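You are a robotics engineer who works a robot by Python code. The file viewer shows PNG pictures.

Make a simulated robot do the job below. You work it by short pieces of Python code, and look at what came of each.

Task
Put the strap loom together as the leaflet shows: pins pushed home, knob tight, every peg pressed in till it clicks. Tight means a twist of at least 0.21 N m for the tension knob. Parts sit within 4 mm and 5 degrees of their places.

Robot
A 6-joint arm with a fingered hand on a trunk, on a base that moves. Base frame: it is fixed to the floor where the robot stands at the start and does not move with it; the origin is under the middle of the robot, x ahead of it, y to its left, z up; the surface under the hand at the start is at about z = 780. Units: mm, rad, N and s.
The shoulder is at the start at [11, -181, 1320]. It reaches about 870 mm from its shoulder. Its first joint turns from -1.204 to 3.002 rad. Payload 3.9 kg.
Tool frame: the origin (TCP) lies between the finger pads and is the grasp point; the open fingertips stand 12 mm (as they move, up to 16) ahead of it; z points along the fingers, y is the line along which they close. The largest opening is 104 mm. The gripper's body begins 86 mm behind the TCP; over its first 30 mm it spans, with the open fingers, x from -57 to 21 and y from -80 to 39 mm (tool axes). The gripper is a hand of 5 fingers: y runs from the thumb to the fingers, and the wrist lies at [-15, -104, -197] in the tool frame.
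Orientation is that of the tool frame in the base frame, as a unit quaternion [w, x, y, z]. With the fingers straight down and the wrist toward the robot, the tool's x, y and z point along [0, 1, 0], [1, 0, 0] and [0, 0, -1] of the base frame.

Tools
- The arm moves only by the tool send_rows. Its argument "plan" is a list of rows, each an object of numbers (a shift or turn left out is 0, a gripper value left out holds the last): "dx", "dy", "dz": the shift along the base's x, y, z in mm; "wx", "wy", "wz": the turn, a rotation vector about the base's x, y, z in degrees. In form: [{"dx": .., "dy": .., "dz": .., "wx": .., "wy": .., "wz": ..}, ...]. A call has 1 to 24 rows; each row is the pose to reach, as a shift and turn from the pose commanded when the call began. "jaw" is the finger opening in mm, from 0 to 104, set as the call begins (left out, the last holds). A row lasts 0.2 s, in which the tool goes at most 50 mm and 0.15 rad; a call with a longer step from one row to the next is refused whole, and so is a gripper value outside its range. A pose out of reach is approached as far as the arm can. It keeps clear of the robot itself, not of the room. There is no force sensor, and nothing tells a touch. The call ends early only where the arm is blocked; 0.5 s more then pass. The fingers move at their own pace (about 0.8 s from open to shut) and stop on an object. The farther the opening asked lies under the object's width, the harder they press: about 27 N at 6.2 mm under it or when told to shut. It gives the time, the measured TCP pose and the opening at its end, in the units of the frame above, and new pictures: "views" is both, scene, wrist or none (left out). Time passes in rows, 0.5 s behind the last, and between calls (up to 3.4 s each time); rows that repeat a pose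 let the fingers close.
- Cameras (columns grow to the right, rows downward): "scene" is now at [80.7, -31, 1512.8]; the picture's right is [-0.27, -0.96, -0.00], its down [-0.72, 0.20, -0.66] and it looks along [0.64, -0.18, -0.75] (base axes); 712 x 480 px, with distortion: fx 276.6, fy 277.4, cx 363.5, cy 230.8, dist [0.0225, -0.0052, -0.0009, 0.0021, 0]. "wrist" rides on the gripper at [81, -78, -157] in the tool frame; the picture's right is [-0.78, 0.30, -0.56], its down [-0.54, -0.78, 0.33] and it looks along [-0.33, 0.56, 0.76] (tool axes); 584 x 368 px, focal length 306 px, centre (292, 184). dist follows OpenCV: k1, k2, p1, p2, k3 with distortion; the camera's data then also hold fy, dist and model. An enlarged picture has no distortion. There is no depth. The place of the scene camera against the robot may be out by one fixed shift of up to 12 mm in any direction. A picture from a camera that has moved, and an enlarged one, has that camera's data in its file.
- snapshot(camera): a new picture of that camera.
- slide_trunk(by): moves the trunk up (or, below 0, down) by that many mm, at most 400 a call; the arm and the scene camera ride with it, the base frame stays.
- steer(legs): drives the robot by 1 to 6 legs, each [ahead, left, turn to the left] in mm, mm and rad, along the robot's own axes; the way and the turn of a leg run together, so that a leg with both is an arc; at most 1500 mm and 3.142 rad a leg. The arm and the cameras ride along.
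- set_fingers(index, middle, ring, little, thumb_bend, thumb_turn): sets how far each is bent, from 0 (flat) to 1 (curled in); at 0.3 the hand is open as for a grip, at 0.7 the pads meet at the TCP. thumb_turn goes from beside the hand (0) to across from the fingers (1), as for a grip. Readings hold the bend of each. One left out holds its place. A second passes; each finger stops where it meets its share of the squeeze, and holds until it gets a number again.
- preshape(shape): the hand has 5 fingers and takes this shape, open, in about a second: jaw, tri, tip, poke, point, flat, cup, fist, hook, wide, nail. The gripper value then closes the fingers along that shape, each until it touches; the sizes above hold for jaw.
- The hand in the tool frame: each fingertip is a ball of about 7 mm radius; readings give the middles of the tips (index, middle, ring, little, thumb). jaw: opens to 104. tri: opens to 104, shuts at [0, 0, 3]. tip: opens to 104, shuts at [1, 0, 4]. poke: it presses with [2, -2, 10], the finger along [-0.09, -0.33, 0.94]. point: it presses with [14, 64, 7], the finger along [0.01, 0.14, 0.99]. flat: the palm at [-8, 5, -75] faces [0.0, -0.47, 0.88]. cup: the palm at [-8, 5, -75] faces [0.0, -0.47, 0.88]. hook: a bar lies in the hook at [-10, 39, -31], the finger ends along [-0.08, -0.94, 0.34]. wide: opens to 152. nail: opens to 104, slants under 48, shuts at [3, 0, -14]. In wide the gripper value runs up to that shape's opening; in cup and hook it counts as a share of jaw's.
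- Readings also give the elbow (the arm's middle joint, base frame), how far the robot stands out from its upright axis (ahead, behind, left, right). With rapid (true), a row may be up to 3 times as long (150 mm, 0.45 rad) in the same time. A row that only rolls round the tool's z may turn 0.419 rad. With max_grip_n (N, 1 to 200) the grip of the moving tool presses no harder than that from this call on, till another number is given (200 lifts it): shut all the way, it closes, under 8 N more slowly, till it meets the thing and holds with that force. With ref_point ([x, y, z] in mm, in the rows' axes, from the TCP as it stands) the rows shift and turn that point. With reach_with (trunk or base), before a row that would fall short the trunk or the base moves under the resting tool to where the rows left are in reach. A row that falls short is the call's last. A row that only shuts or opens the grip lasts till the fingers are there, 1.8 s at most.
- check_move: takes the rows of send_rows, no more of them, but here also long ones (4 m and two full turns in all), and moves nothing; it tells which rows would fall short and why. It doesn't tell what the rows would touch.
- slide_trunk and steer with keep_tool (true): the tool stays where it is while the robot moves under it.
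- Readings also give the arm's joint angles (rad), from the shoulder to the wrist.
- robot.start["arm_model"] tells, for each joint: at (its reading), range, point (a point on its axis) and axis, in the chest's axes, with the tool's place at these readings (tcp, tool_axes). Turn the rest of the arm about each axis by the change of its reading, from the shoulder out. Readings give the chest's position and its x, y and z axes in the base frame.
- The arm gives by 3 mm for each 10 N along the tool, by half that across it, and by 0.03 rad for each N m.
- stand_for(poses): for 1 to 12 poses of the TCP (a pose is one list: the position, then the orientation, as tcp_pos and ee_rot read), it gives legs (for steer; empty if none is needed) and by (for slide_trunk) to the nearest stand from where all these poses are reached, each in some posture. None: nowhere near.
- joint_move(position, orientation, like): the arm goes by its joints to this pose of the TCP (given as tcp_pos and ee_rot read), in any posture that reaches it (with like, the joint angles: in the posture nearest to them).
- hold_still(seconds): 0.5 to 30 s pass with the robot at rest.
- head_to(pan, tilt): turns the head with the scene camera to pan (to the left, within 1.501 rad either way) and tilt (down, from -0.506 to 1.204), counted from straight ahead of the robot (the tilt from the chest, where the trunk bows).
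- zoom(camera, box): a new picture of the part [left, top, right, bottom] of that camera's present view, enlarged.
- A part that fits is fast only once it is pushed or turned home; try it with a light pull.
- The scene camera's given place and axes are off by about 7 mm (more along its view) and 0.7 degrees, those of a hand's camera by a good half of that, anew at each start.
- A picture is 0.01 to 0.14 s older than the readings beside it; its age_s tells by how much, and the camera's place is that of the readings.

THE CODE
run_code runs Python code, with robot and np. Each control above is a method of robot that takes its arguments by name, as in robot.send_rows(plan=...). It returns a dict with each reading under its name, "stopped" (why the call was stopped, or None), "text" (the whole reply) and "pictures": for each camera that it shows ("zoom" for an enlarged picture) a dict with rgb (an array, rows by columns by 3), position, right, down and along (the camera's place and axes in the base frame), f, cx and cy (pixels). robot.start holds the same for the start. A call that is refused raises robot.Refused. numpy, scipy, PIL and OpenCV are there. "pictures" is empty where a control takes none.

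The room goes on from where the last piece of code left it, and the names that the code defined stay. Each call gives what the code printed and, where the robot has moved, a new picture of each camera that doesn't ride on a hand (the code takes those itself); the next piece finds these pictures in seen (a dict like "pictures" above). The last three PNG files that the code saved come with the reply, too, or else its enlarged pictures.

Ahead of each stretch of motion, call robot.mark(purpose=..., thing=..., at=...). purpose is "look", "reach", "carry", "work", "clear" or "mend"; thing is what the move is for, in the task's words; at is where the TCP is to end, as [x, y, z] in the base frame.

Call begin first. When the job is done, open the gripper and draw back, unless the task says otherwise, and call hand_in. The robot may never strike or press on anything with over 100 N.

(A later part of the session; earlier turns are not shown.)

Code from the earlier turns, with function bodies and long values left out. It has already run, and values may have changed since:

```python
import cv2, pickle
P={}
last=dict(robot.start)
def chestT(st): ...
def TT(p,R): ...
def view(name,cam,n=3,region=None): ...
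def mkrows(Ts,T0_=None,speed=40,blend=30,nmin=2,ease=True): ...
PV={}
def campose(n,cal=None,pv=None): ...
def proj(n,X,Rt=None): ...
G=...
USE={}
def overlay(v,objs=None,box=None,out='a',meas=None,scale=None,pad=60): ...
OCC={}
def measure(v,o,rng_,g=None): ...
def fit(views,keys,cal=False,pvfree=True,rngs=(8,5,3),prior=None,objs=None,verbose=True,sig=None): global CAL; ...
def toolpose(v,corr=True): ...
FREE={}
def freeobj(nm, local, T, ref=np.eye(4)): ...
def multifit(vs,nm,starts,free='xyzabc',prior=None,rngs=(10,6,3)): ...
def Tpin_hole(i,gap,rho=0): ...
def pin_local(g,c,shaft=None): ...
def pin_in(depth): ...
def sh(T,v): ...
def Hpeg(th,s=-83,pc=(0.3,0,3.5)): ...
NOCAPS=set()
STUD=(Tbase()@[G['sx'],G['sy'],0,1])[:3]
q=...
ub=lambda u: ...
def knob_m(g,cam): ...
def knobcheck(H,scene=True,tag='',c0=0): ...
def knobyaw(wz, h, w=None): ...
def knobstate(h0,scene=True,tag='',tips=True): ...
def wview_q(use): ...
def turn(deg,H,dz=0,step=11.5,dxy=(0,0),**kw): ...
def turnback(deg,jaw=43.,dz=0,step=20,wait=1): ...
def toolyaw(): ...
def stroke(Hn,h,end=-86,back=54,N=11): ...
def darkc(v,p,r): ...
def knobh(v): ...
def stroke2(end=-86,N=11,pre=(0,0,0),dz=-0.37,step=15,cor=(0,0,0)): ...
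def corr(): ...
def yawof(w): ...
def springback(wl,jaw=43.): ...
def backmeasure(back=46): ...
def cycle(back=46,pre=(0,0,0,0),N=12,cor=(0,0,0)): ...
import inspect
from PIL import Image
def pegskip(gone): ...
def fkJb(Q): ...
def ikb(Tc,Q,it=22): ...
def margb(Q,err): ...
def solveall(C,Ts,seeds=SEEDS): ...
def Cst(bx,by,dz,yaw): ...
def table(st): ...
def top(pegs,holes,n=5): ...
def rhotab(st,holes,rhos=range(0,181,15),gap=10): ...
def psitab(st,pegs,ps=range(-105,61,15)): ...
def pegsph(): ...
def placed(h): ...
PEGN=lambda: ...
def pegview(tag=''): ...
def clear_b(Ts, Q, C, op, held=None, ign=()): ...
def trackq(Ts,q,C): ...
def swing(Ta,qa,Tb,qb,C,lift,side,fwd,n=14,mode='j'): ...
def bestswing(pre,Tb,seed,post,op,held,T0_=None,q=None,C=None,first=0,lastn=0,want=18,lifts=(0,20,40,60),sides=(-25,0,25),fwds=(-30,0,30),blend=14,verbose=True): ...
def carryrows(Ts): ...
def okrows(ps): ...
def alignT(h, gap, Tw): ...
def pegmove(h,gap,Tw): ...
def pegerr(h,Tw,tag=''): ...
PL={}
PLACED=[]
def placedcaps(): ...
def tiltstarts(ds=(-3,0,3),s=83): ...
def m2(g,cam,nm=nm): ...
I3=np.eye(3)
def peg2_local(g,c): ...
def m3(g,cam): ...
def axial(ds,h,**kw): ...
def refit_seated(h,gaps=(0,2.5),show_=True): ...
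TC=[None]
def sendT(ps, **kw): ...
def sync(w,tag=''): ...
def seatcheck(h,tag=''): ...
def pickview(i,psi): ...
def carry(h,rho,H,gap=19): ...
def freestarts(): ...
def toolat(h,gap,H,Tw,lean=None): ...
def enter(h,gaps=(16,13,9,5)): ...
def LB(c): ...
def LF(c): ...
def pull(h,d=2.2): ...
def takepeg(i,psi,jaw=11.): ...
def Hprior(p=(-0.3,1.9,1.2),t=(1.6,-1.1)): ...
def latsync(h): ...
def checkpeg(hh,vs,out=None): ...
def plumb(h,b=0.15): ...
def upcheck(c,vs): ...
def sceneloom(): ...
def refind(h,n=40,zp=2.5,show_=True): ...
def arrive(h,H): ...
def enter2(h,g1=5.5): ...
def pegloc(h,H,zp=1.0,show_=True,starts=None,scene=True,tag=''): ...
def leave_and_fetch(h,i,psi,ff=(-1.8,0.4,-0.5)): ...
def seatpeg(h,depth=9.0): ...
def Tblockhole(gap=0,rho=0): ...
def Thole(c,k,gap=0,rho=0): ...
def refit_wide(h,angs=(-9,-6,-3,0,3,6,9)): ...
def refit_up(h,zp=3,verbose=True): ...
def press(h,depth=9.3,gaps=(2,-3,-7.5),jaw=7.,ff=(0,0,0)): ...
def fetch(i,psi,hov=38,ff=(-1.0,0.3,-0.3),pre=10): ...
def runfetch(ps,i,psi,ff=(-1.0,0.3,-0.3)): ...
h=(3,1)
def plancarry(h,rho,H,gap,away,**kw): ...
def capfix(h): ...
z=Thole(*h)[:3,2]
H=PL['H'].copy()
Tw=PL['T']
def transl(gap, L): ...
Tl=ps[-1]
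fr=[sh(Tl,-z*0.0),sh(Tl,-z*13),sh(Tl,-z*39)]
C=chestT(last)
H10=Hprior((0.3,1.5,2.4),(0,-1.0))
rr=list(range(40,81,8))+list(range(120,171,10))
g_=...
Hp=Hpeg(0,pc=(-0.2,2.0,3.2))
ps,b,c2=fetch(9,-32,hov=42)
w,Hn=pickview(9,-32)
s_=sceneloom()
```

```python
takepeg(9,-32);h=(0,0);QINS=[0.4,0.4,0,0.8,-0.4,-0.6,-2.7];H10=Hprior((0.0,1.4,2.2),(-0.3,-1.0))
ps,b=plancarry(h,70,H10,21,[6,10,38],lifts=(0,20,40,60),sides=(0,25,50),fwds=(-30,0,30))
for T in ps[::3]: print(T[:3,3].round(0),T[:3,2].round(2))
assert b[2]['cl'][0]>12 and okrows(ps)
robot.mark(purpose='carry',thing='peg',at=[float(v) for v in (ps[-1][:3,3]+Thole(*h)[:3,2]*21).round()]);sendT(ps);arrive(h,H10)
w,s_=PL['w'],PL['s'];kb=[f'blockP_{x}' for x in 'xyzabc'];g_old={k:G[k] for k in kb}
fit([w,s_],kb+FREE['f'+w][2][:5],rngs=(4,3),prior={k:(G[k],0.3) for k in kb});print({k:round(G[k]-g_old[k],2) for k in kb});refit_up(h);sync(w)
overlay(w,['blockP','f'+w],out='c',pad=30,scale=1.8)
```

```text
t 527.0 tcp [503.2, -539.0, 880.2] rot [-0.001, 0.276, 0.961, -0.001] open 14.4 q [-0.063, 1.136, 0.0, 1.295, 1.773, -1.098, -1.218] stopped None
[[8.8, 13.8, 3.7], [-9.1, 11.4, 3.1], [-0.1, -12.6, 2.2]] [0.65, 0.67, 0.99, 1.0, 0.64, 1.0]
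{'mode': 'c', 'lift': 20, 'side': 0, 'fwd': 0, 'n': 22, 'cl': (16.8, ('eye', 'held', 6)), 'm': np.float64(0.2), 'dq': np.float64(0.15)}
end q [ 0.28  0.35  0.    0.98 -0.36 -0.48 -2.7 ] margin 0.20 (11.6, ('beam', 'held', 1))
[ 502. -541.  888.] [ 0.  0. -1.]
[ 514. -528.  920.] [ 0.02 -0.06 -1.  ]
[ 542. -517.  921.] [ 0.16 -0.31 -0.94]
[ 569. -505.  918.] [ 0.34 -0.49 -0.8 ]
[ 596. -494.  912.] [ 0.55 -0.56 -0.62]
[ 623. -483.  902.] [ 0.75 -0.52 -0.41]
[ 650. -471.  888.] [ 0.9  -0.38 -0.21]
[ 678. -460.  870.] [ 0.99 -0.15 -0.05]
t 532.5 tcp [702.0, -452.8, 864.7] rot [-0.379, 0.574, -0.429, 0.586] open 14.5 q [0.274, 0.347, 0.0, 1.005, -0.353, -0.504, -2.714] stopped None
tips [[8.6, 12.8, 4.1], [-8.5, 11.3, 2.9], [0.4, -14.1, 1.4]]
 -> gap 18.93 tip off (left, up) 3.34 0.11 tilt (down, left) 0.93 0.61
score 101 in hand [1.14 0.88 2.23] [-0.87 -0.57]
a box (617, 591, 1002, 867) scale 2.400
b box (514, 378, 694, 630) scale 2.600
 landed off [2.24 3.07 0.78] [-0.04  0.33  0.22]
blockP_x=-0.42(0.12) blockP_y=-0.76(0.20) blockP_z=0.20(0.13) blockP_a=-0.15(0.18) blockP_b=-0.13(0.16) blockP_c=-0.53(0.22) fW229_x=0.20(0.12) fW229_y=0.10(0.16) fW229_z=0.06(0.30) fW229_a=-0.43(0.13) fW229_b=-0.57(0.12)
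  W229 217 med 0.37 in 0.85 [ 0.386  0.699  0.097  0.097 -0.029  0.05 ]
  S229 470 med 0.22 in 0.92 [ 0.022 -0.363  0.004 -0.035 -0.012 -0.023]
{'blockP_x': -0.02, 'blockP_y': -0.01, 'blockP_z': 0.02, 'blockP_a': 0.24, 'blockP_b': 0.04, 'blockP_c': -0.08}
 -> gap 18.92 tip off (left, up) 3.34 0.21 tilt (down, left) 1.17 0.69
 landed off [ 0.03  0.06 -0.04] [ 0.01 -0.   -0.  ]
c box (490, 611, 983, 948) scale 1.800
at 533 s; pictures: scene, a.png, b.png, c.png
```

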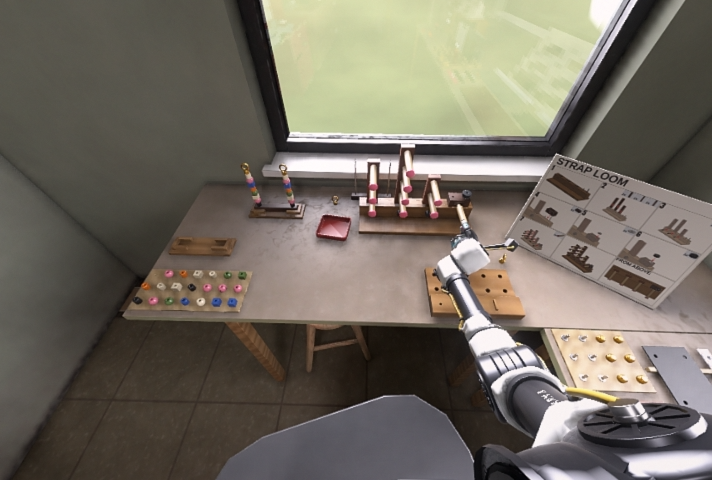

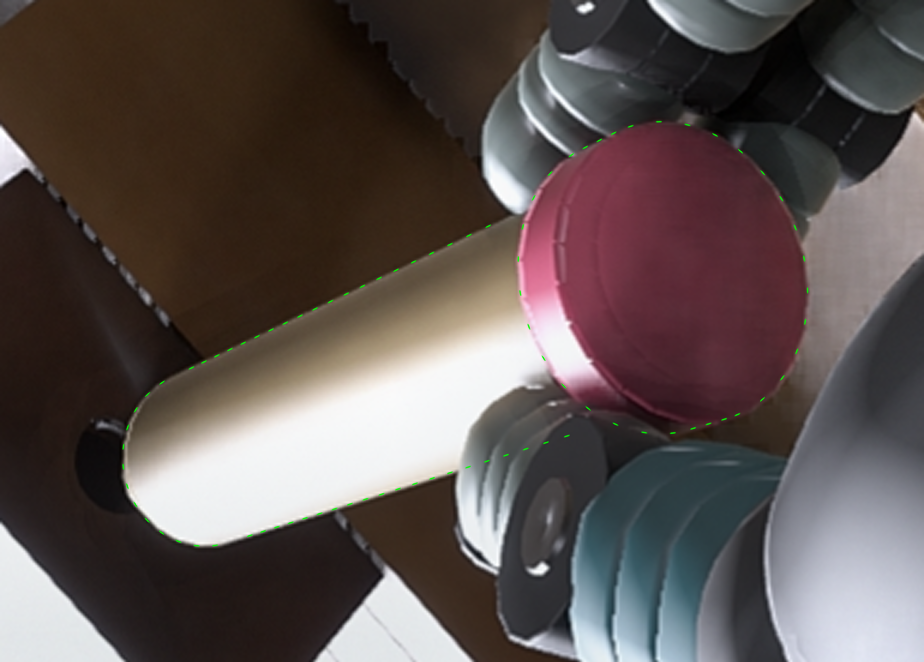

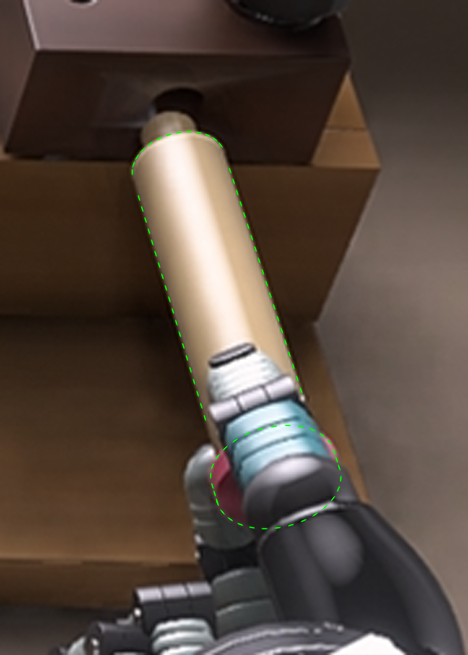

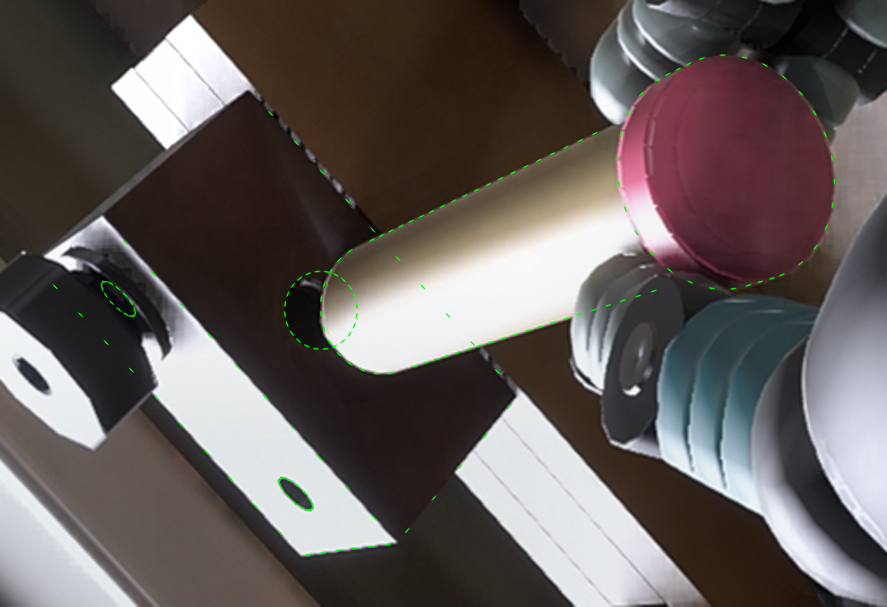

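```python
wz=w+'z';view(wz,'wrist',6,(175,225,272,286));PV[wz]=PV[w].copy();NOCAPS.add(wz)
Th=Thole(0,0);a=np.linspace(0,2*np.pi,60)
def holepic(v,out,sc,r=45):
    u=proj(v,Th[:3,3]);x0,y0=int(u[0])-r,int(u[1])-r;c=P[v]['rgb'][y0:y0+2*r,x0:x0+2*r].astype(np.float32)
    c=np.clip((c/90)**0.7*255,0,255).astype(np.uint8);c=cv2.resize(c,None,fx=sc,fy=sc,interpolation=cv2.INTER_CUBIC)
    for p in (proj(v,(Th@np.c_[6.2*np.cos(a),6.2*np.sin(a),0*a,1+0*a].T).T[:,:3])-[x0,y0]+.5)*sc-.5: cv2.circle(c,(int(p[0]),int(p[1])),1,(0,255,0),-1)
    Image.fromarray(c).save(out+'.png')
holepic(wz,'a',7,60);holepic(s_,'b',14,26);holepic('S148' if False else 'S144','c',12,32)
```

```text
at 533 s; pictures: a.png, b.png, c.png
```

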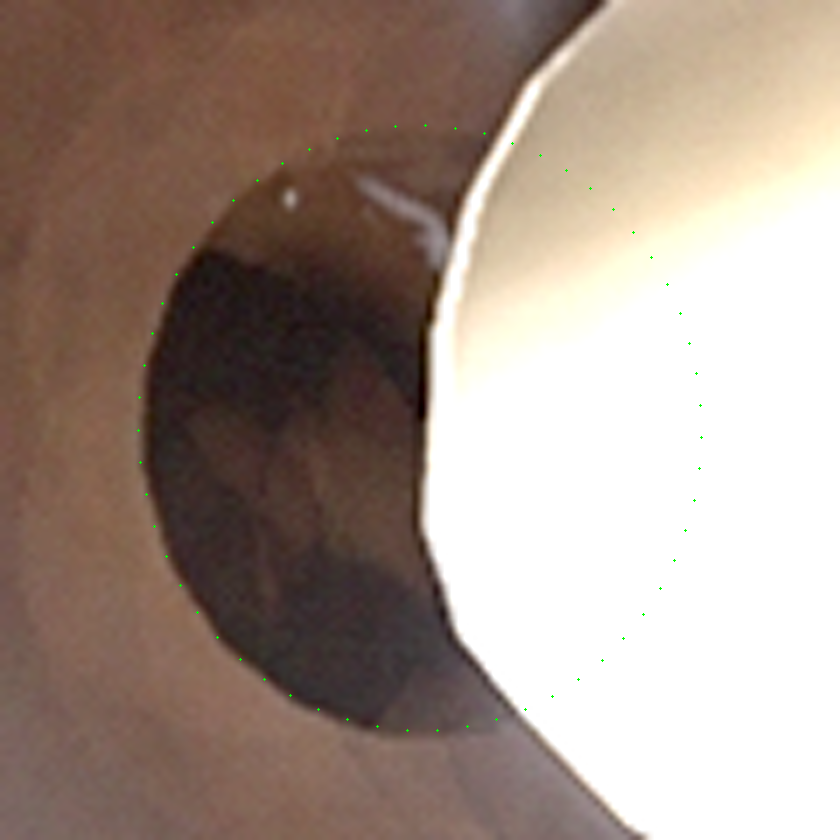

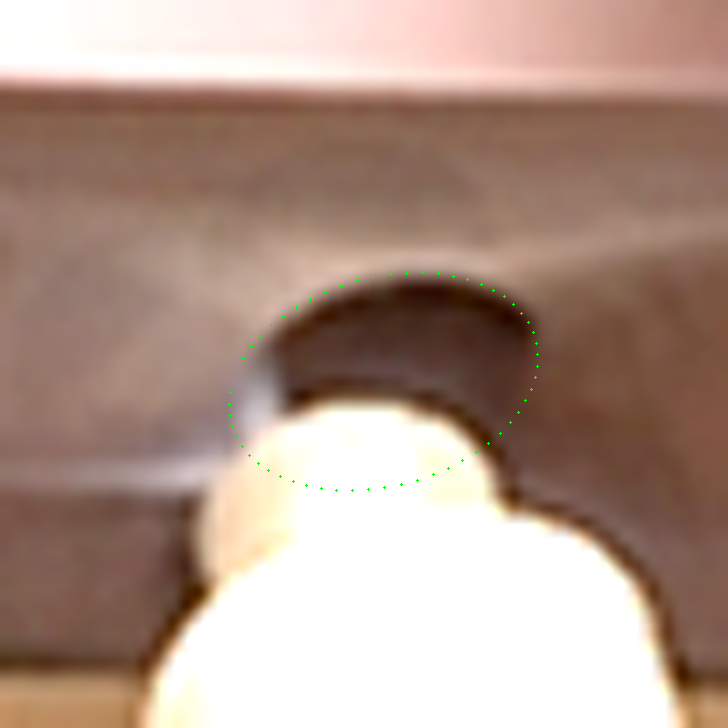

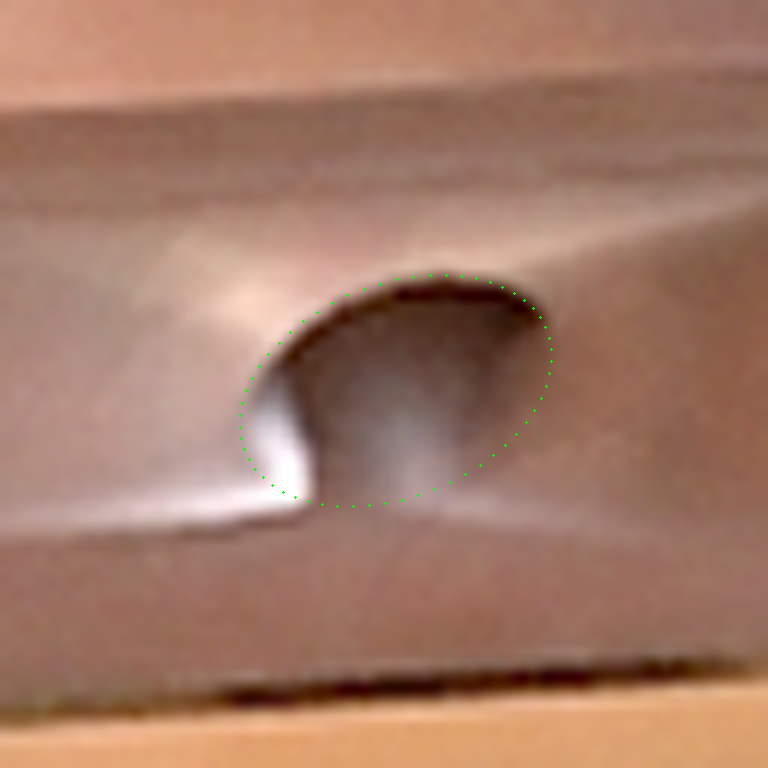

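```python
print(trackq([toolat(h,g_,PL['H'],PL['T']) for g_ in(15,5,-5,-11)],np.array(last['joint angles']),chestT(last)))
ok=enter2(h,g1=4.5);print('entered',ok)
```

```text
(array([[ 0.303,  0.35 ,  0.   ,  0.923, -0.415, -0.442, -2.641],
       [ 0.349,  0.347,  0.   ,  0.856, -0.43 , -0.416, -2.639],
       [ 0.397,  0.343,  0.   ,  0.782, -0.452, -0.386, -2.63 ],
       [ 0.428,  0.342,  0.   ,  0.732, -0.47 , -0.365, -2.619]]), np.float64(0.015665578304594877), np.float64(0.13584055610334533))
t 533.8 tcp [713.7, -457.9, 860.8] rot [-0.38, 0.562, -0.429, 0.596] open 14.8 q [0.333, 0.342, 0.0, 0.874, -0.454, -0.421, -2.613] stopped None
tips [[8.6, 12.8, 4.1], [-8.5, 11.3, 2.9], [0.4, -14.1, 1.4]]
 -> gap 8.15 tip off (left, up) -0.14 0.23 tilt (down, left) -1.20 0.97
score 98 in hand [0.96 0.96 1.94] [-1.57 -1.85]
a box (619, 589, 1004, 875) scale 2.400
b box (515, 366, 694, 620) scale 2.600
hand behind its aim [-3.54 -1.71 -1.59]
entered True
at 534 s; pictures: scene, a.png, b.png
```

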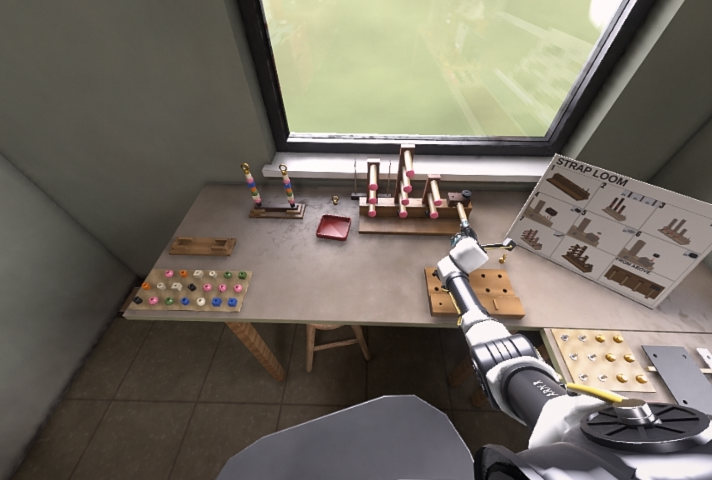

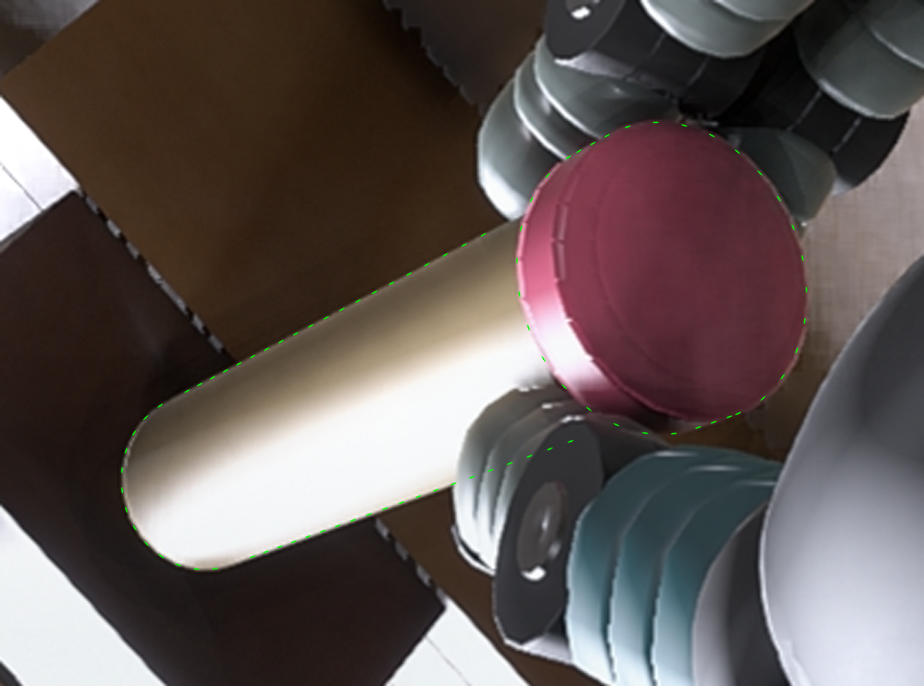

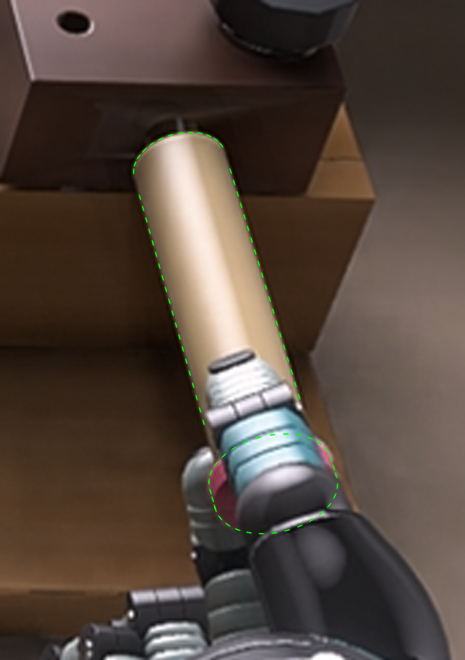

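```python
latsync(h);H=PL['H'].copy();Tw=PL['T'];z=Thole(*h)[:3,2]
gs=(3,-2,-7,-10.5);ps=[sh(transl(g_,None),np.array([0,0.6,1.2])*np.clip((5-g_)/12,0,1)) for g_ in gs]
print(trackq(ps,np.array(last['joint angles']),chestT(last))[1:]);assert okrows(ps)
robot.mark(purpose='work',thing='peg',at=[float(v) for v in transl(0,None)[:3,3].round()]);sendT(ps,jaw=7.5)
pegloc(h,H@TT([0,0,-1.5],I3),zp=3,show_=False);refit_seated(h,gaps=(0,2.5,5));print('hand behind its aim',(toolpose(PL['w'])[:3,3]-TC[0][:3,3]).round(2))
```

```text
(np.float64(0.0977366354549594), np.float64(0.1296874852231627))
t 535.2 tcp [723.4, -457.1, 862.0] rot [-0.379, 0.563, -0.432, 0.595] open 11.6 q [0.386, 0.335, 0.0, 0.803, -0.464, -0.403, -2.618] stopped None
tips [[11.1, 11.9, 3.5], [-8.7, 11.8, 3.6], [-2.5, -13.0, 1.9]]
 -> gap 0.19 tip off (left, up) 0.03 0.37 tilt (down, left) -0.61 -0.06
score 109 in hand [ 1.6   1.32 -0.8 ]
a box (619, 583, 1011, 867) scale 2.400
b box (473, 322, 675, 588) scale 2.000
hand behind its aim [-7.86  0.76 -1.66]
at 535 s; pictures: scene, a.png, b.png
```

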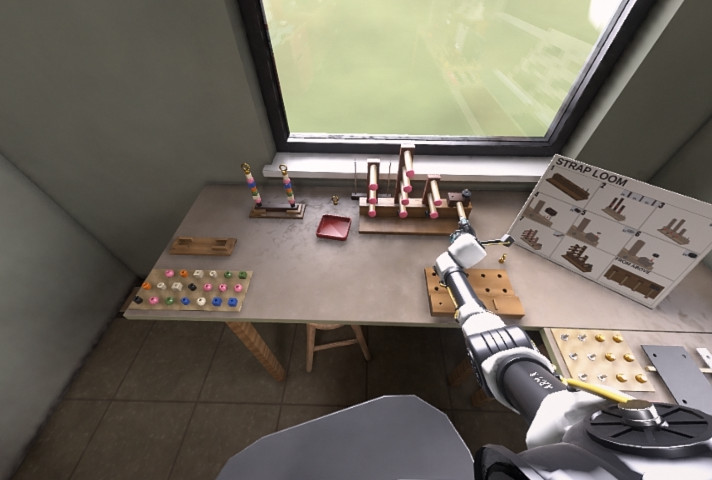

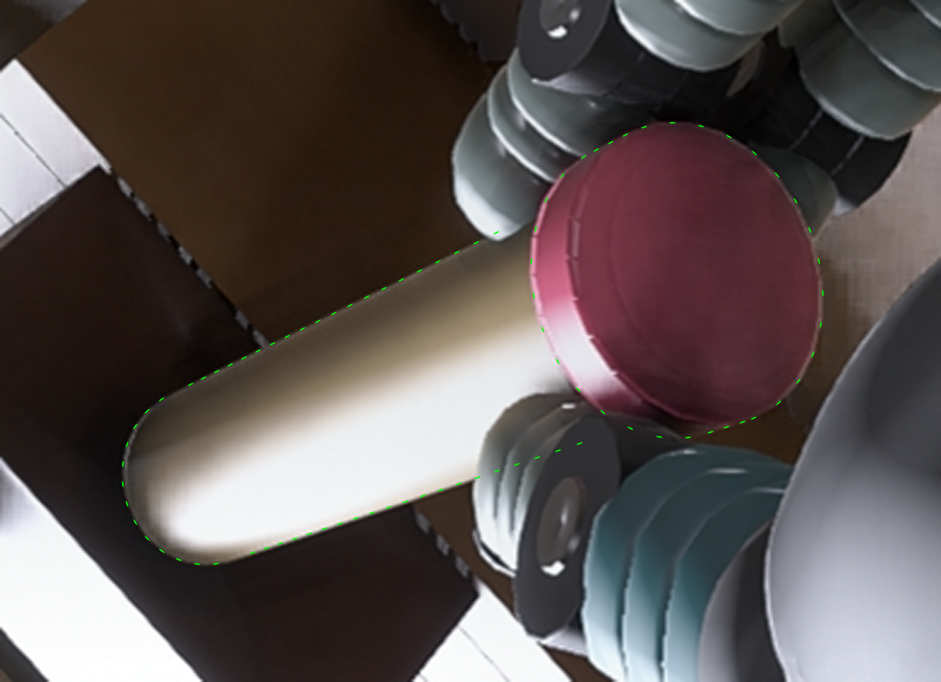

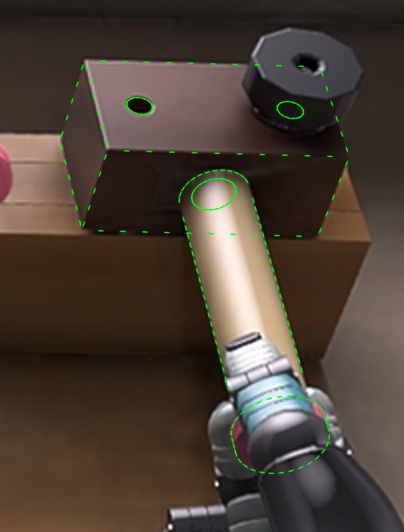

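```python
H=PL['H'].copy();H[:3,3]+=H[:3,2]*0.8;Tw=PL['T']
ps=[transl(-3,None),transl(1,None),transl(2.6,None)];assert okrows(ps);sendT(ps)
pegloc(h,H@TT([0,0,1],I3),zp=3,show_=False);refit_seated(h,gaps=(0,2.5,5));print('hand behind its aim',(toolpose(PL['w'])[:3,3]-TC[0][:3,3]).round(2))
if PL['e'][0]<0.8 and np.abs(PL['e'][2]).max()<1.6:
    latsync(h);Tc=TC[0].copy();fr=[sh(Tc,-z*0.5),sh(Tc,-z*13),sh(Tc,-z*36)];assert okrows(fr)
    robot.mark(purpose='clear',thing='peg',at=[float(v) for v in fr[-1][:3,3].round()]);sendT(fr,jaw=42.)
    pegloc(h,np.linalg.inv(TC[0])@PL['T'],zp=3,show_=False);refit_seated(h);sync(PL['w']);PLACED.append(h);placed(h)
```

```text
t 536.1 tcp [721.0, -456.2, 862.1] rot [-0.379, 0.563, -0.43, 0.596] open 11.6 q [0.358, 0.339, 0.0, 0.853, -0.456, -0.421, -2.621] stopped None
tips [[7.5, 12.7, 4.6], [-9.8, 12.1, 3.4], [-0.2, -13.3, 1.6]]
 -> gap 0.31 tip off (left, up) 0.04 0.31 tilt (down, left) 0.47 -0.76
score 107 in hand [1.45 0.52 0.3 ]
a box (619, 590, 1007, 862) scale 2.400
b box (475, 322, 679, 587) scale 2.000
hand behind its aim [2.04 0.79 0.45]
t 538.2 tcp [683.4, -452.9, 864.3] rot [-0.38, 0.562, -0.43, 0.596] open 42.8 q [0.202, 0.351, 0.0, 1.072, -0.419, -0.501, -2.618] stopped None
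tips [[9.3, 28.0, 4.0], [-8.2, 28.6, 4.0], [-0.3, -29.0, 2.9]]
 -> gap 0.01 tip off (left, up) -0.03 0.16 tilt (down, left) 0.63 -0.57
score 133 in hand [ 0.34  0.13 38.02]
a box (574, 636, 909, 879) scale 2.400
b box (474, 321, 677, 586) scale 2.000
 landed off [ 0.48 -0.98  0.13] [0.17 0.01 0.1 ]
at 538 s; pictures: scene, a.png, b.png
```

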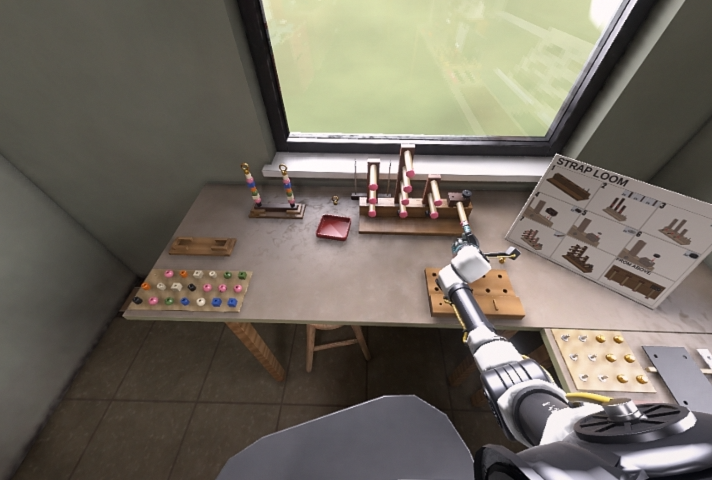

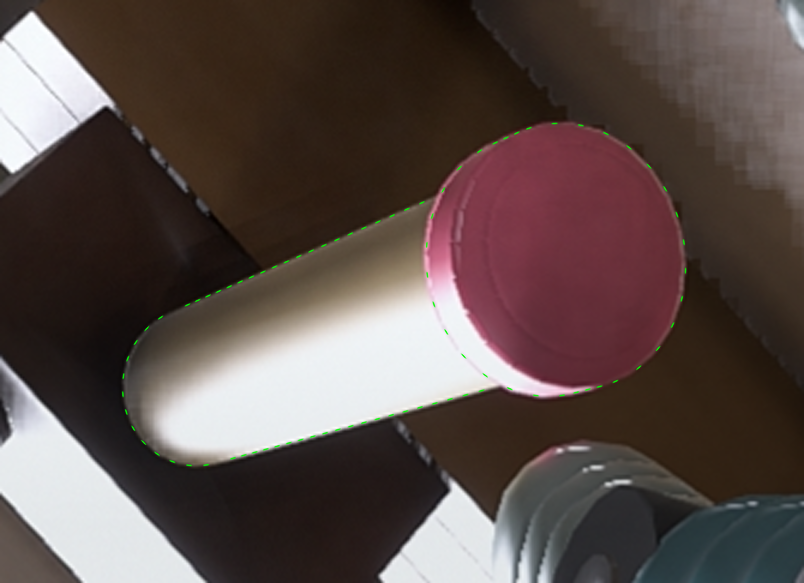

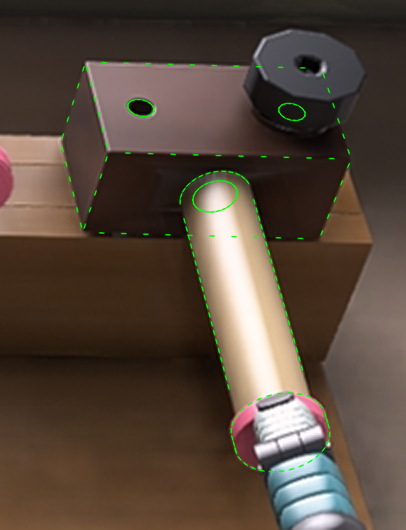

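```python
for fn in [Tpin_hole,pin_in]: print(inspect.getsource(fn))
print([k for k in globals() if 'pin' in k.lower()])
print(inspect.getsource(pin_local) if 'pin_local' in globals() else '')
w=PL['w'];im=P[w]['rgb'];Image.fromarray(im).resize((1314,828),Image.LANCZOS).save('a.png')
print([ (k) for k in P if k.startswith('W2') and '_' not in k][-14:])
```

```text
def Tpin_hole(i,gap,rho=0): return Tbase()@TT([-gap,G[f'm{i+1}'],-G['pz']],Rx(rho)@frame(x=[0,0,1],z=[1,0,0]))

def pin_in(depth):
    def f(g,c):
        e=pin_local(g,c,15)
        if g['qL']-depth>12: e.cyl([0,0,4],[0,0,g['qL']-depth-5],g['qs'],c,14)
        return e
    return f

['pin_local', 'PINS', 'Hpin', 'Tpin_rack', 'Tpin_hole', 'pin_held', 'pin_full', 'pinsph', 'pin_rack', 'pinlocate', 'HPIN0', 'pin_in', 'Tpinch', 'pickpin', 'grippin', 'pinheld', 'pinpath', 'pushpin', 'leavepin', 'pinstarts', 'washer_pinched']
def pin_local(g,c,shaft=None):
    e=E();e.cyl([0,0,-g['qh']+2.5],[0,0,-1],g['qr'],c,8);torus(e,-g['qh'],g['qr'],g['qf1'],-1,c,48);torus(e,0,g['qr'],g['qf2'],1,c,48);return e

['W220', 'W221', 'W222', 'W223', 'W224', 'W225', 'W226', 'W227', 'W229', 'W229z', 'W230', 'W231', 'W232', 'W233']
at 538 s; pictures: a.png
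```

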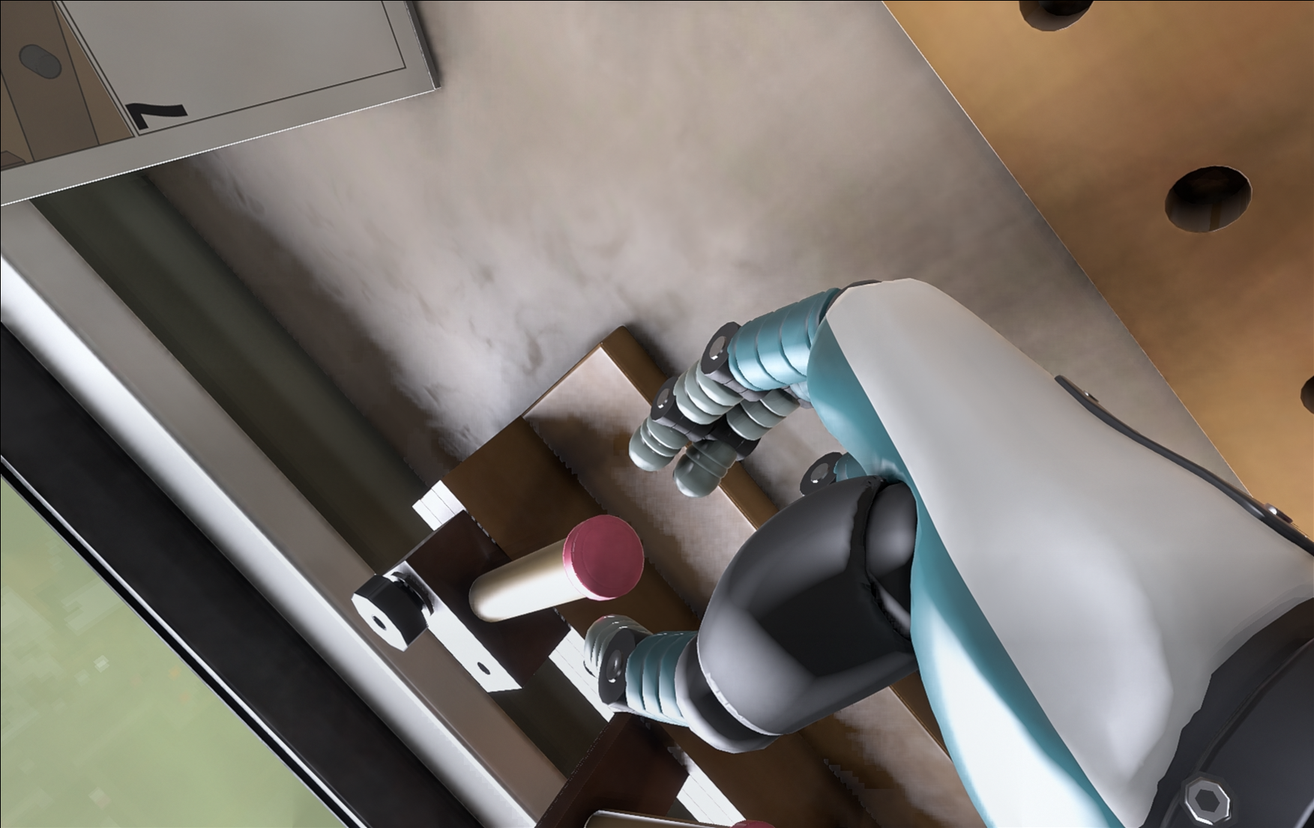

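```python
def checkpin(i,vs,out=None):
    nm=f'pchk{i}';Th=Tpin_hole(i,0);ks=freeobj(nm,pin_local,Th);old={v:(list(USE[v]),OCC.get(v,[])) for v in vs}
    for v in vs: USE[v]=[nm];OCC[v]=placedcaps() if v in LATE else old[v][1]
    b=multifit(vs,nm,[[0,0,-g_,0,0,0] for g_ in(0,1,2,3.5,5)],'xyzab',prior={'x':.3,'y':.3,'z':4,'a':.5,'b':.5},rngs=(5,3))
    print('pin',i,vs,'gap %.2f'%-G[ks[2]],'lateral %.2f %.2f'%(G[ks[0]],G[ks[1]]),'score %.0f'%b[0])
    if out: overlay(vs[0],[nm],out=out,pad=25,scale=6)
    for v in vs: USE[v],OCC[v]=old[v]
LATE=['W227','S228']
print([k for k in P if k.startswith('S2') and '_' not in k][-10:])
for i in range(3): checkpin(i,['W227']);checkpin(i,['W227','S228'],'ab'[0] if i==0 else ('b' if i==2 else None))
for i in range(3): checkpin(i,['S152'])
u=proj(w,STUD+[0,0,38])/3;r=robot.zoom(camera='wrist',box=[u[0]-48,u[1]-31,u[0]+49,u[1]+30]);im=r['pictures']['zoom']['rgb'].astype(float)
Image.fromarray(np.clip((im/255)**0.55*300,0,255).astype(np.uint8)).resize((1168,736),Image.BICUBIC).save('c.png')
```

```text
['S223', 'S224', 'S225', 'S226', 'S228', 'S229', 'S230', 'S231', 'S232', 'S233']
pin 0 ['W227'] gap 1.13 lateral -0.36 0.16 score 46
pin 0 ['W227', 'S228'] gap 1.13 lateral -0.36 0.16 score 46
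a box (1111, 0, 1203, 88) scale 6.000
pin 1 ['W227'] gap 0.52 lateral -0.68 0.45 score 37
pin 1 ['W227', 'S228'] gap 0.71 lateral -0.65 0.53 score 61
pin 2 ['W227'] gap -0.48 lateral -0.82 0.79 score 33
pin 2 ['W227', 'S228'] gap 0.78 lateral -0.69 1.05 score 65
b box (1193, 301, 1291, 393) scale 6.000
pin 0 ['S152'] gap 1.16 lateral -0.02 -0.44 score 51
pin 1 ['S152'] gap 1.62 lateral 0.02 0.19 score 52
pin 2 ['S152'] gap 1.86 lateral 0.10 0.39 score 25
at 538 s; pictures: a.png, b.png, c.png
```

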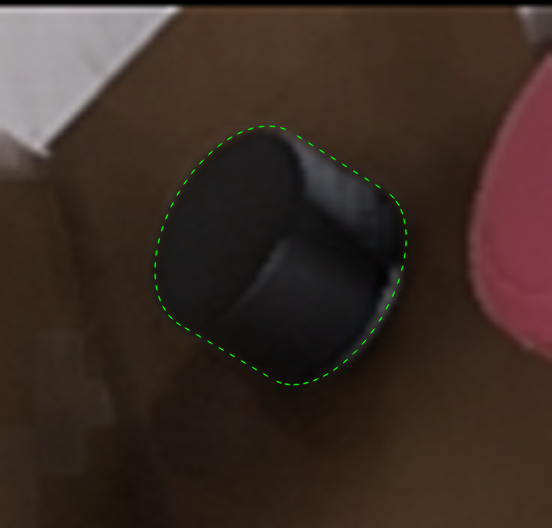

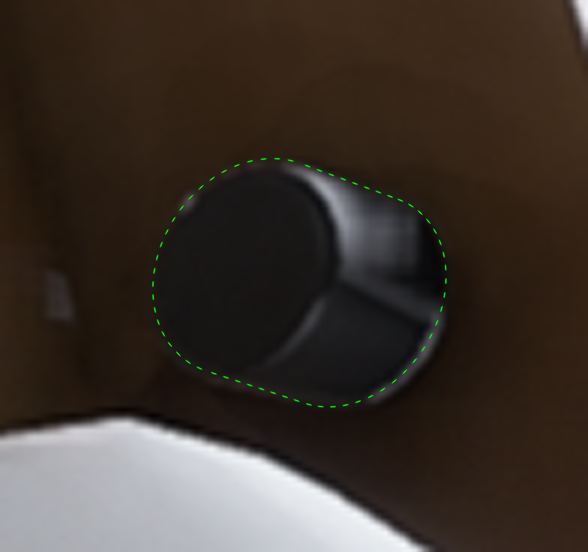

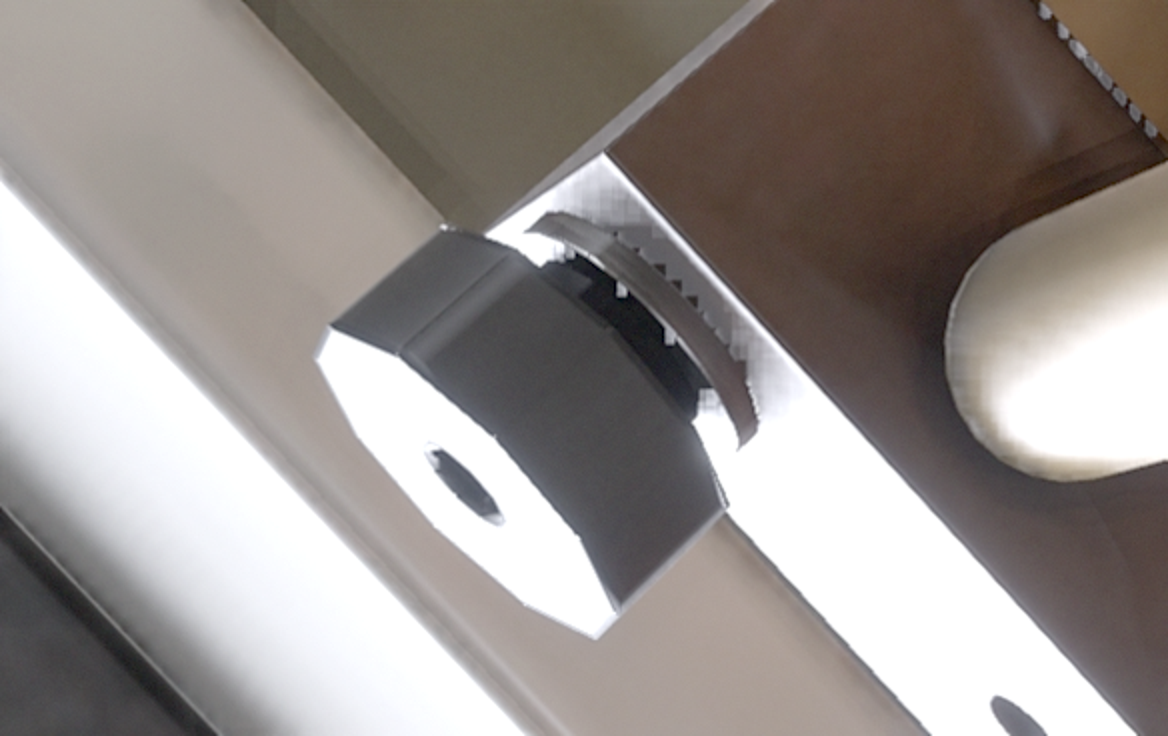

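```python
def seenin(i,v):
    nm=f'pchk{i}';freeobj(nm,pin_local,Tpin_hole(i,0.5))
    try: m=measure(v,nm,4)
    except Exception as e: return 0
    return 0 if m is None else len(m[0])
rows=[]
for n in range(151,234):
    v=f'W{n}'
    if v not in P or v not in USE or v not in PV: continue
    out=[]
    for i in range(3):
        if seenin(i,v)<38: out.append('            .            ');continue
        nm=f'pchk{i}';ks=FREE[nm][2];old=list(USE[v]);USE[v]=[nm]
        b=multifit([v],nm,[[0,0,-g_,0,0,0] for g_ in(0,1.5,3)],'xyz',prior={'x':.3,'y':.3,'z':4},rngs=(5,3));USE[v]=old
        t=campose(v)[1];d=t-Tpin_hole(i,0)[:3,3];ang=np.degrees(np.arccos(-d@Tpin_hole(i,0)[:3,2]/np.linalg.norm(d)))
        out.append('g%5.2f (%4.1f %4.1f) s%2.0f a%2.0f'%(-G[ks[2]],G[ks[0]],G[ks[1]],b[0],ang))
    if any('g' in o for o in out): print(v,P[v]['state']['time'],' | '.join(out))
```

```text
W151 345.7 g 0.66 ( 0.0 -0.0) s43 a44 |             .             |             .            
W153 346.9 g 0.81 (-0.1  0.1) s42 a39 |             .             |             .            
W154 348.5 g 0.73 (-0.1  0.1) s44 a39 |             .             |             .            
W155 353.4 g 1.30 (-0.5  0.2) s42 a24 | g 5.40 (-0.0  0.4) s47 a12 |             .            
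W157 354.3 g 1.17 (-0.4  0.2) s42 a28 | g 4.21 (-0.0  0.5) s46 a15 |             .            
W158 355.1 g 2.02 (-0.3  0.2) s46 a29 | g 4.19 (-0.1  0.3) s45 a13 |             .            
W159 356.3 g 2.10 (-0.3  0.2) s45 a30 | g 4.42 (-0.0  0.5) s48 a14 |             .            
W160 357.3 g 1.15 (-0.5  0.3) s54 a31 | g 2.93 (-0.1  0.6) s46 a17 |             .            
W161 357.9 g 1.63 (-0.4  0.3) s51 a31 | g 4.12 ( 0.1  0.6) s45 a17 |             .            
W162 358.9 g 1.48 (-0.4  0.2) s55 a31 | g 3.72 (-0.0  0.4) s44 a17 |             .            
W163 360.3 g 1.46 (-0.5  0.3) s43 a27 | g 3.66 (-0.1  0.6) s47 a15 |             .            
W164 364.2 g 0.68 (-0.3  0.3) s44 a43 |             .             |             .            
W165 365.3 g 0.61 (-0.4  0.3) s43 a43 | g 0.29 (-0.6  0.9) s41 a36 |             .            
W166 369.5 g 1.45 (-0.3  0.2) s44 a29 |             .             |             .            
W167 370.8 g 0.97 (-0.3  0.2) s49 a32 |             .             |             .            
W168 371.9 g 1.34 (-0.2  0.2) s44 a33 |             .             |             .            
W169 373.2 g 1.11 (-0.2  0.2) s46 a34 |             .             |             .            
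W170 374.3 g 1.49 (-0.2  0.2) s48 a33 |             .             |             .            
W171 380.2 g 0.66 (-0.3  0.2) s33 a46 | g 0.33 (-0.6  0.7) s40 a39 |             .            
W172 385.3 g 1.22 ( 0.1 -0.0) s44 a35 |             .             |             .            
W173 386.6 g 0.87 (-0.0  0.0) s45 a39 |             .             |             .            
W174 387.8 g 0.92 ( 0.0 -0.0) s45 a39 |             .             |             .            
W175 388.9 g 0.93 ( 0.0  0.0) s46 a38 |             .             |             .            
W176 391.9 g 1.89 (-0.4  0.2) s46 a29 | g 5.09 ( 0.0  0.4) s53 a14 |             .            
W177 394.2 g 1.47 (-0.4  0.2) s52 a30 | g 4.04 ( 0.1  0.4) s49 a17 |             .            
W178 395.5 g 1.73 (-0.5  0.3) s45 a30 | g 4.52 ( 0.1  0.5) s51 a16 |             .            
W179 402.3             .             | g 0.28 (-0.8  0.6) s35 a43 |             .            
W181 407.8 g 1.45 ( 0.1 -0.1) s17 a44 | g 0.71 (-0.7  0.7) s48 a32 |             .            
W182 409.3 g-0.88 ( 0.1 -0.1) s17 a45 | g 0.70 (-0.7  0.7) s46 a33 |             .            
W183 410.7             .             | g 0.33 (-0.8  0.8) s45 a35 |             .            
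W184 411.8 g 0.27 ( 0.1 -0.0) s13 a48 | g 0.31 (-0.8  0.7) s45 a35 |             .            
W185 412.8             .             | g 0.57 (-0.8  0.7) s48 a35 | g 1.67 (-0.2  1.0) s31 a24
W186 419.2             .             | g 0.21 (-0.5  0.4) s24 a45 | g 0.04 (-0.8  0.8) s30 a39
W187 424.4 g 1.00 (-0.5  0.2) s45 a45 | g 0.75 (-0.7  0.7) s45 a33 |             .            
W188 425.9 g 0.75 (-0.5  0.3) s42 a47 | g 0.48 (-0.7  0.7) s39 a35 |             .            
W189 426.9 g 0.63 (-0.5  0.3) s46 a48 | g 0.39 (-0.7  0.7) s41 a37 |             .            
W190 428.0 g 0.71 (-0.6  0.3) s46 a48 | g 0.42 (-0.8  0.8) s41 a36 |             .            
W191 434.2 g 1.07 (-0.3  0.3) s49 a35 | g 0.50 (-0.3  0.8) s40 a29 |             .            
W192 441.3 g 0.79 (-0.3  0.2) s45 a47 | g 0.58 (-0.5  0.8) s41 a38 |             .            
W193 442.8 g 0.32 (-0.2  0.1) s43 a51 | g 0.48 (-0.4  0.7) s42 a42 |             .            
W194 444.0 g 0.58 (-0.2  0.1) s36 a51 | g 0.73 (-0.4  0.7) s43 a43 |             .            
W195 445.1 g 0.77 (-0.3  0.1) s33 a50 | g 0.66 (-0.5  0.8) s42 a41 |             .            
W196 451.2 g 0.88 (-0.4  0.3) s50 a38 | g 0.64 (-0.5  0.9) s42 a32 |             .            
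W197 457.7 g 0.50 (-0.1  0.1) s39 a51 | g 0.50 (-0.3  0.7) s35 a44 |             .            
W198 459.2 g 0.38 (-0.1  0.0) s40 a54 |             .             |             .            
W199 460.5 g 0.40 (-0.2  0.2) s28 a55 |             .             |             .            
W200 462.4 g 0.28 (-0.1  0.1) s31 a53 |             .             |             .            
W201 469.9             .             | g 0.01 (-0.7  0.9) s41 a36 |             .            
W203 469.9             .             | g 0.12 (-0.7  0.8) s41 a36 |             .            
W204 470.8             .             | g 0.36 (-0.6  0.7) s43 a36 |             .            
W217 495.9             .             |             .             | g 0.50 (-0.2  1.0) s26 a35
W218 500.8             .             | g 0.04 (-0.8  0.7) s41 a39 | g-0.55 (-0.7  1.0) s31 a33
W220 503.7             .             | g 0.17 (-0.8  0.7) s43 a39 | g-0.34 (-0.7  1.1) s33 a33
W221 511.4             .             | g 0.91 (-0.2  0.8) s46 a44 |             .            
W222 512.9             .             | g 0.88 (-0.2  0.7) s51 a48 |             .            
W223 513.9             .             | g 0.69 (-0.2  0.7) s52 a48 |             .            
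W224 516.0             .             | g 0.65 (-0.2  0.7) s53 a49 |             .            
W225 516.8             .             | g 0.70 (-0.2  0.8) s51 a49 |             .            
W226 519.3             .             | g 0.94 (-0.2  0.8) s46 a43 |             .            
W227 525.3 g 0.63 (-0.4  0.2) s45 a50 | g 0.07 (-0.7  0.4) s36 a44 | g-0.97 (-0.8  0.8) s30 a38
at 538 s; pictures: none, as the robot has not moved
```

```python
print(np.round(q,2)); print(np.round(C,2))
for tgt in ([-70,0,90],[-80,10,70],[-90,20,90],[-70,20,110]):
    ps=mkrows([sh(TC[0],[-25,0,5]),sh(TC[0],tgt)],TC[0],speed=44,blend=20)
    Qp,we,mg=trackq(ps,q,C)
    print(tgt,len(ps),okrows(ps),round(we,3),round(mg,2),np.round(Qp[-1],2),clear_b(ps,Qp,C,42),clear_b(ps[-1:],Qp[-1:],C,42))
```

```text
[ 0.6   0.25  0.    1.    0.   -1.    0.  ]
[[   0.97   -0.25    0.     -8.3 ]
 [   0.25    0.97   -0.   -103.4 ]
 [  -0.      0.      1.   1322.3 ]
 [   0.      0.      0.      1.  ]]
[-70, 0, 90] 4 True 0.08 0.23 [-0.1   0.52  0.    1.68 -0.2  -0.84 -2.65] (23.8, ('rack', 'hand', 0)) (93.0, ('pc(0, 0)', 'hand', 0))
[-80, 10, 70] 4 True 0.075 0.22 [-0.12  0.46  0.    1.65 -0.27 -0.8  -2.63] (23.2, ('rack', 'hand', 0)) (83.5, ('rack2', 'hand', 0))
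[-90, 20, 90] 5 True 0.077 0.22 [-0.14  0.47  0.    1.76 -0.26 -0.88 -2.64] (22.9, ('rack', 'hand', 0)) (99, None)
[-70, 20, 110] 5 True 0.076 0.22 [-0.07  0.48  0.    1.75 -0.21 -0.93 -2.69] (23.1, ('rack', 'hand', 0)) (99, None)
at 538 s; pictures: scene
```

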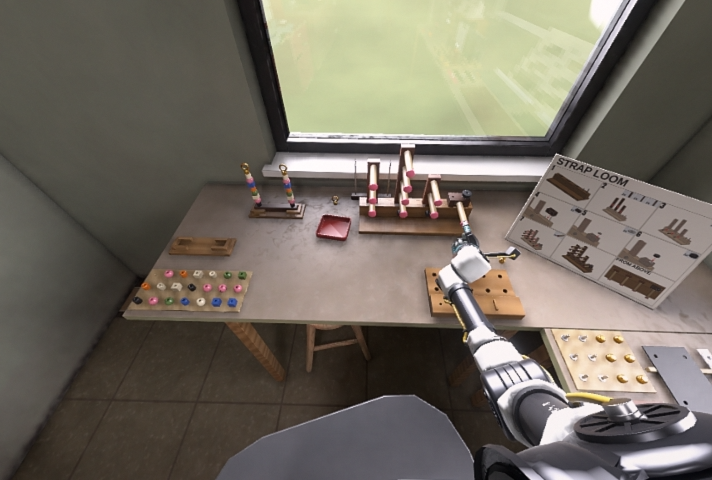

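```python
ps=mkrows([sh(TC[0],[-25,0,5]),sh(TC[0],[-70,0,90])],TC[0],speed=44,blend=20)
robot.mark(purpose='clear',thing='peg',at=[float(round(x)) for x in ps[-1][:3,3]])
r=sendT(ps)
print(r['stopped'])
z1=robot.zoom(camera='scene',box=[340,130,490,245])
z2=robot.zoom(camera='scene',box=[500,150,712,315])
w=robot.snapshot(camera='wrist')
from PIL import Image
Image.fromarray(z1['pictures']['zoom']['rgb']).save('final_loom.png')
Image.fromarray(z2['pictures']['zoom']['rgb']).save('final_leaflet.png')
Image.fromarray(w['pictures']['wrist']['rgb']).resize((1168,736),Image.LANCZOS).save('final_wrist.png')
```

```text
t 540.1 tcp [613.4, -455.6, 955.5] rot [-0.381, 0.562, -0.429, 0.596] open 42.5 q [-0.103, 0.503, 0.0, 1.702, -0.223, -0.862, -2.646] stopped None
None
at 540 s; pictures: scene, final_loom.png, final_leaflet.png, final_wrist.png
```

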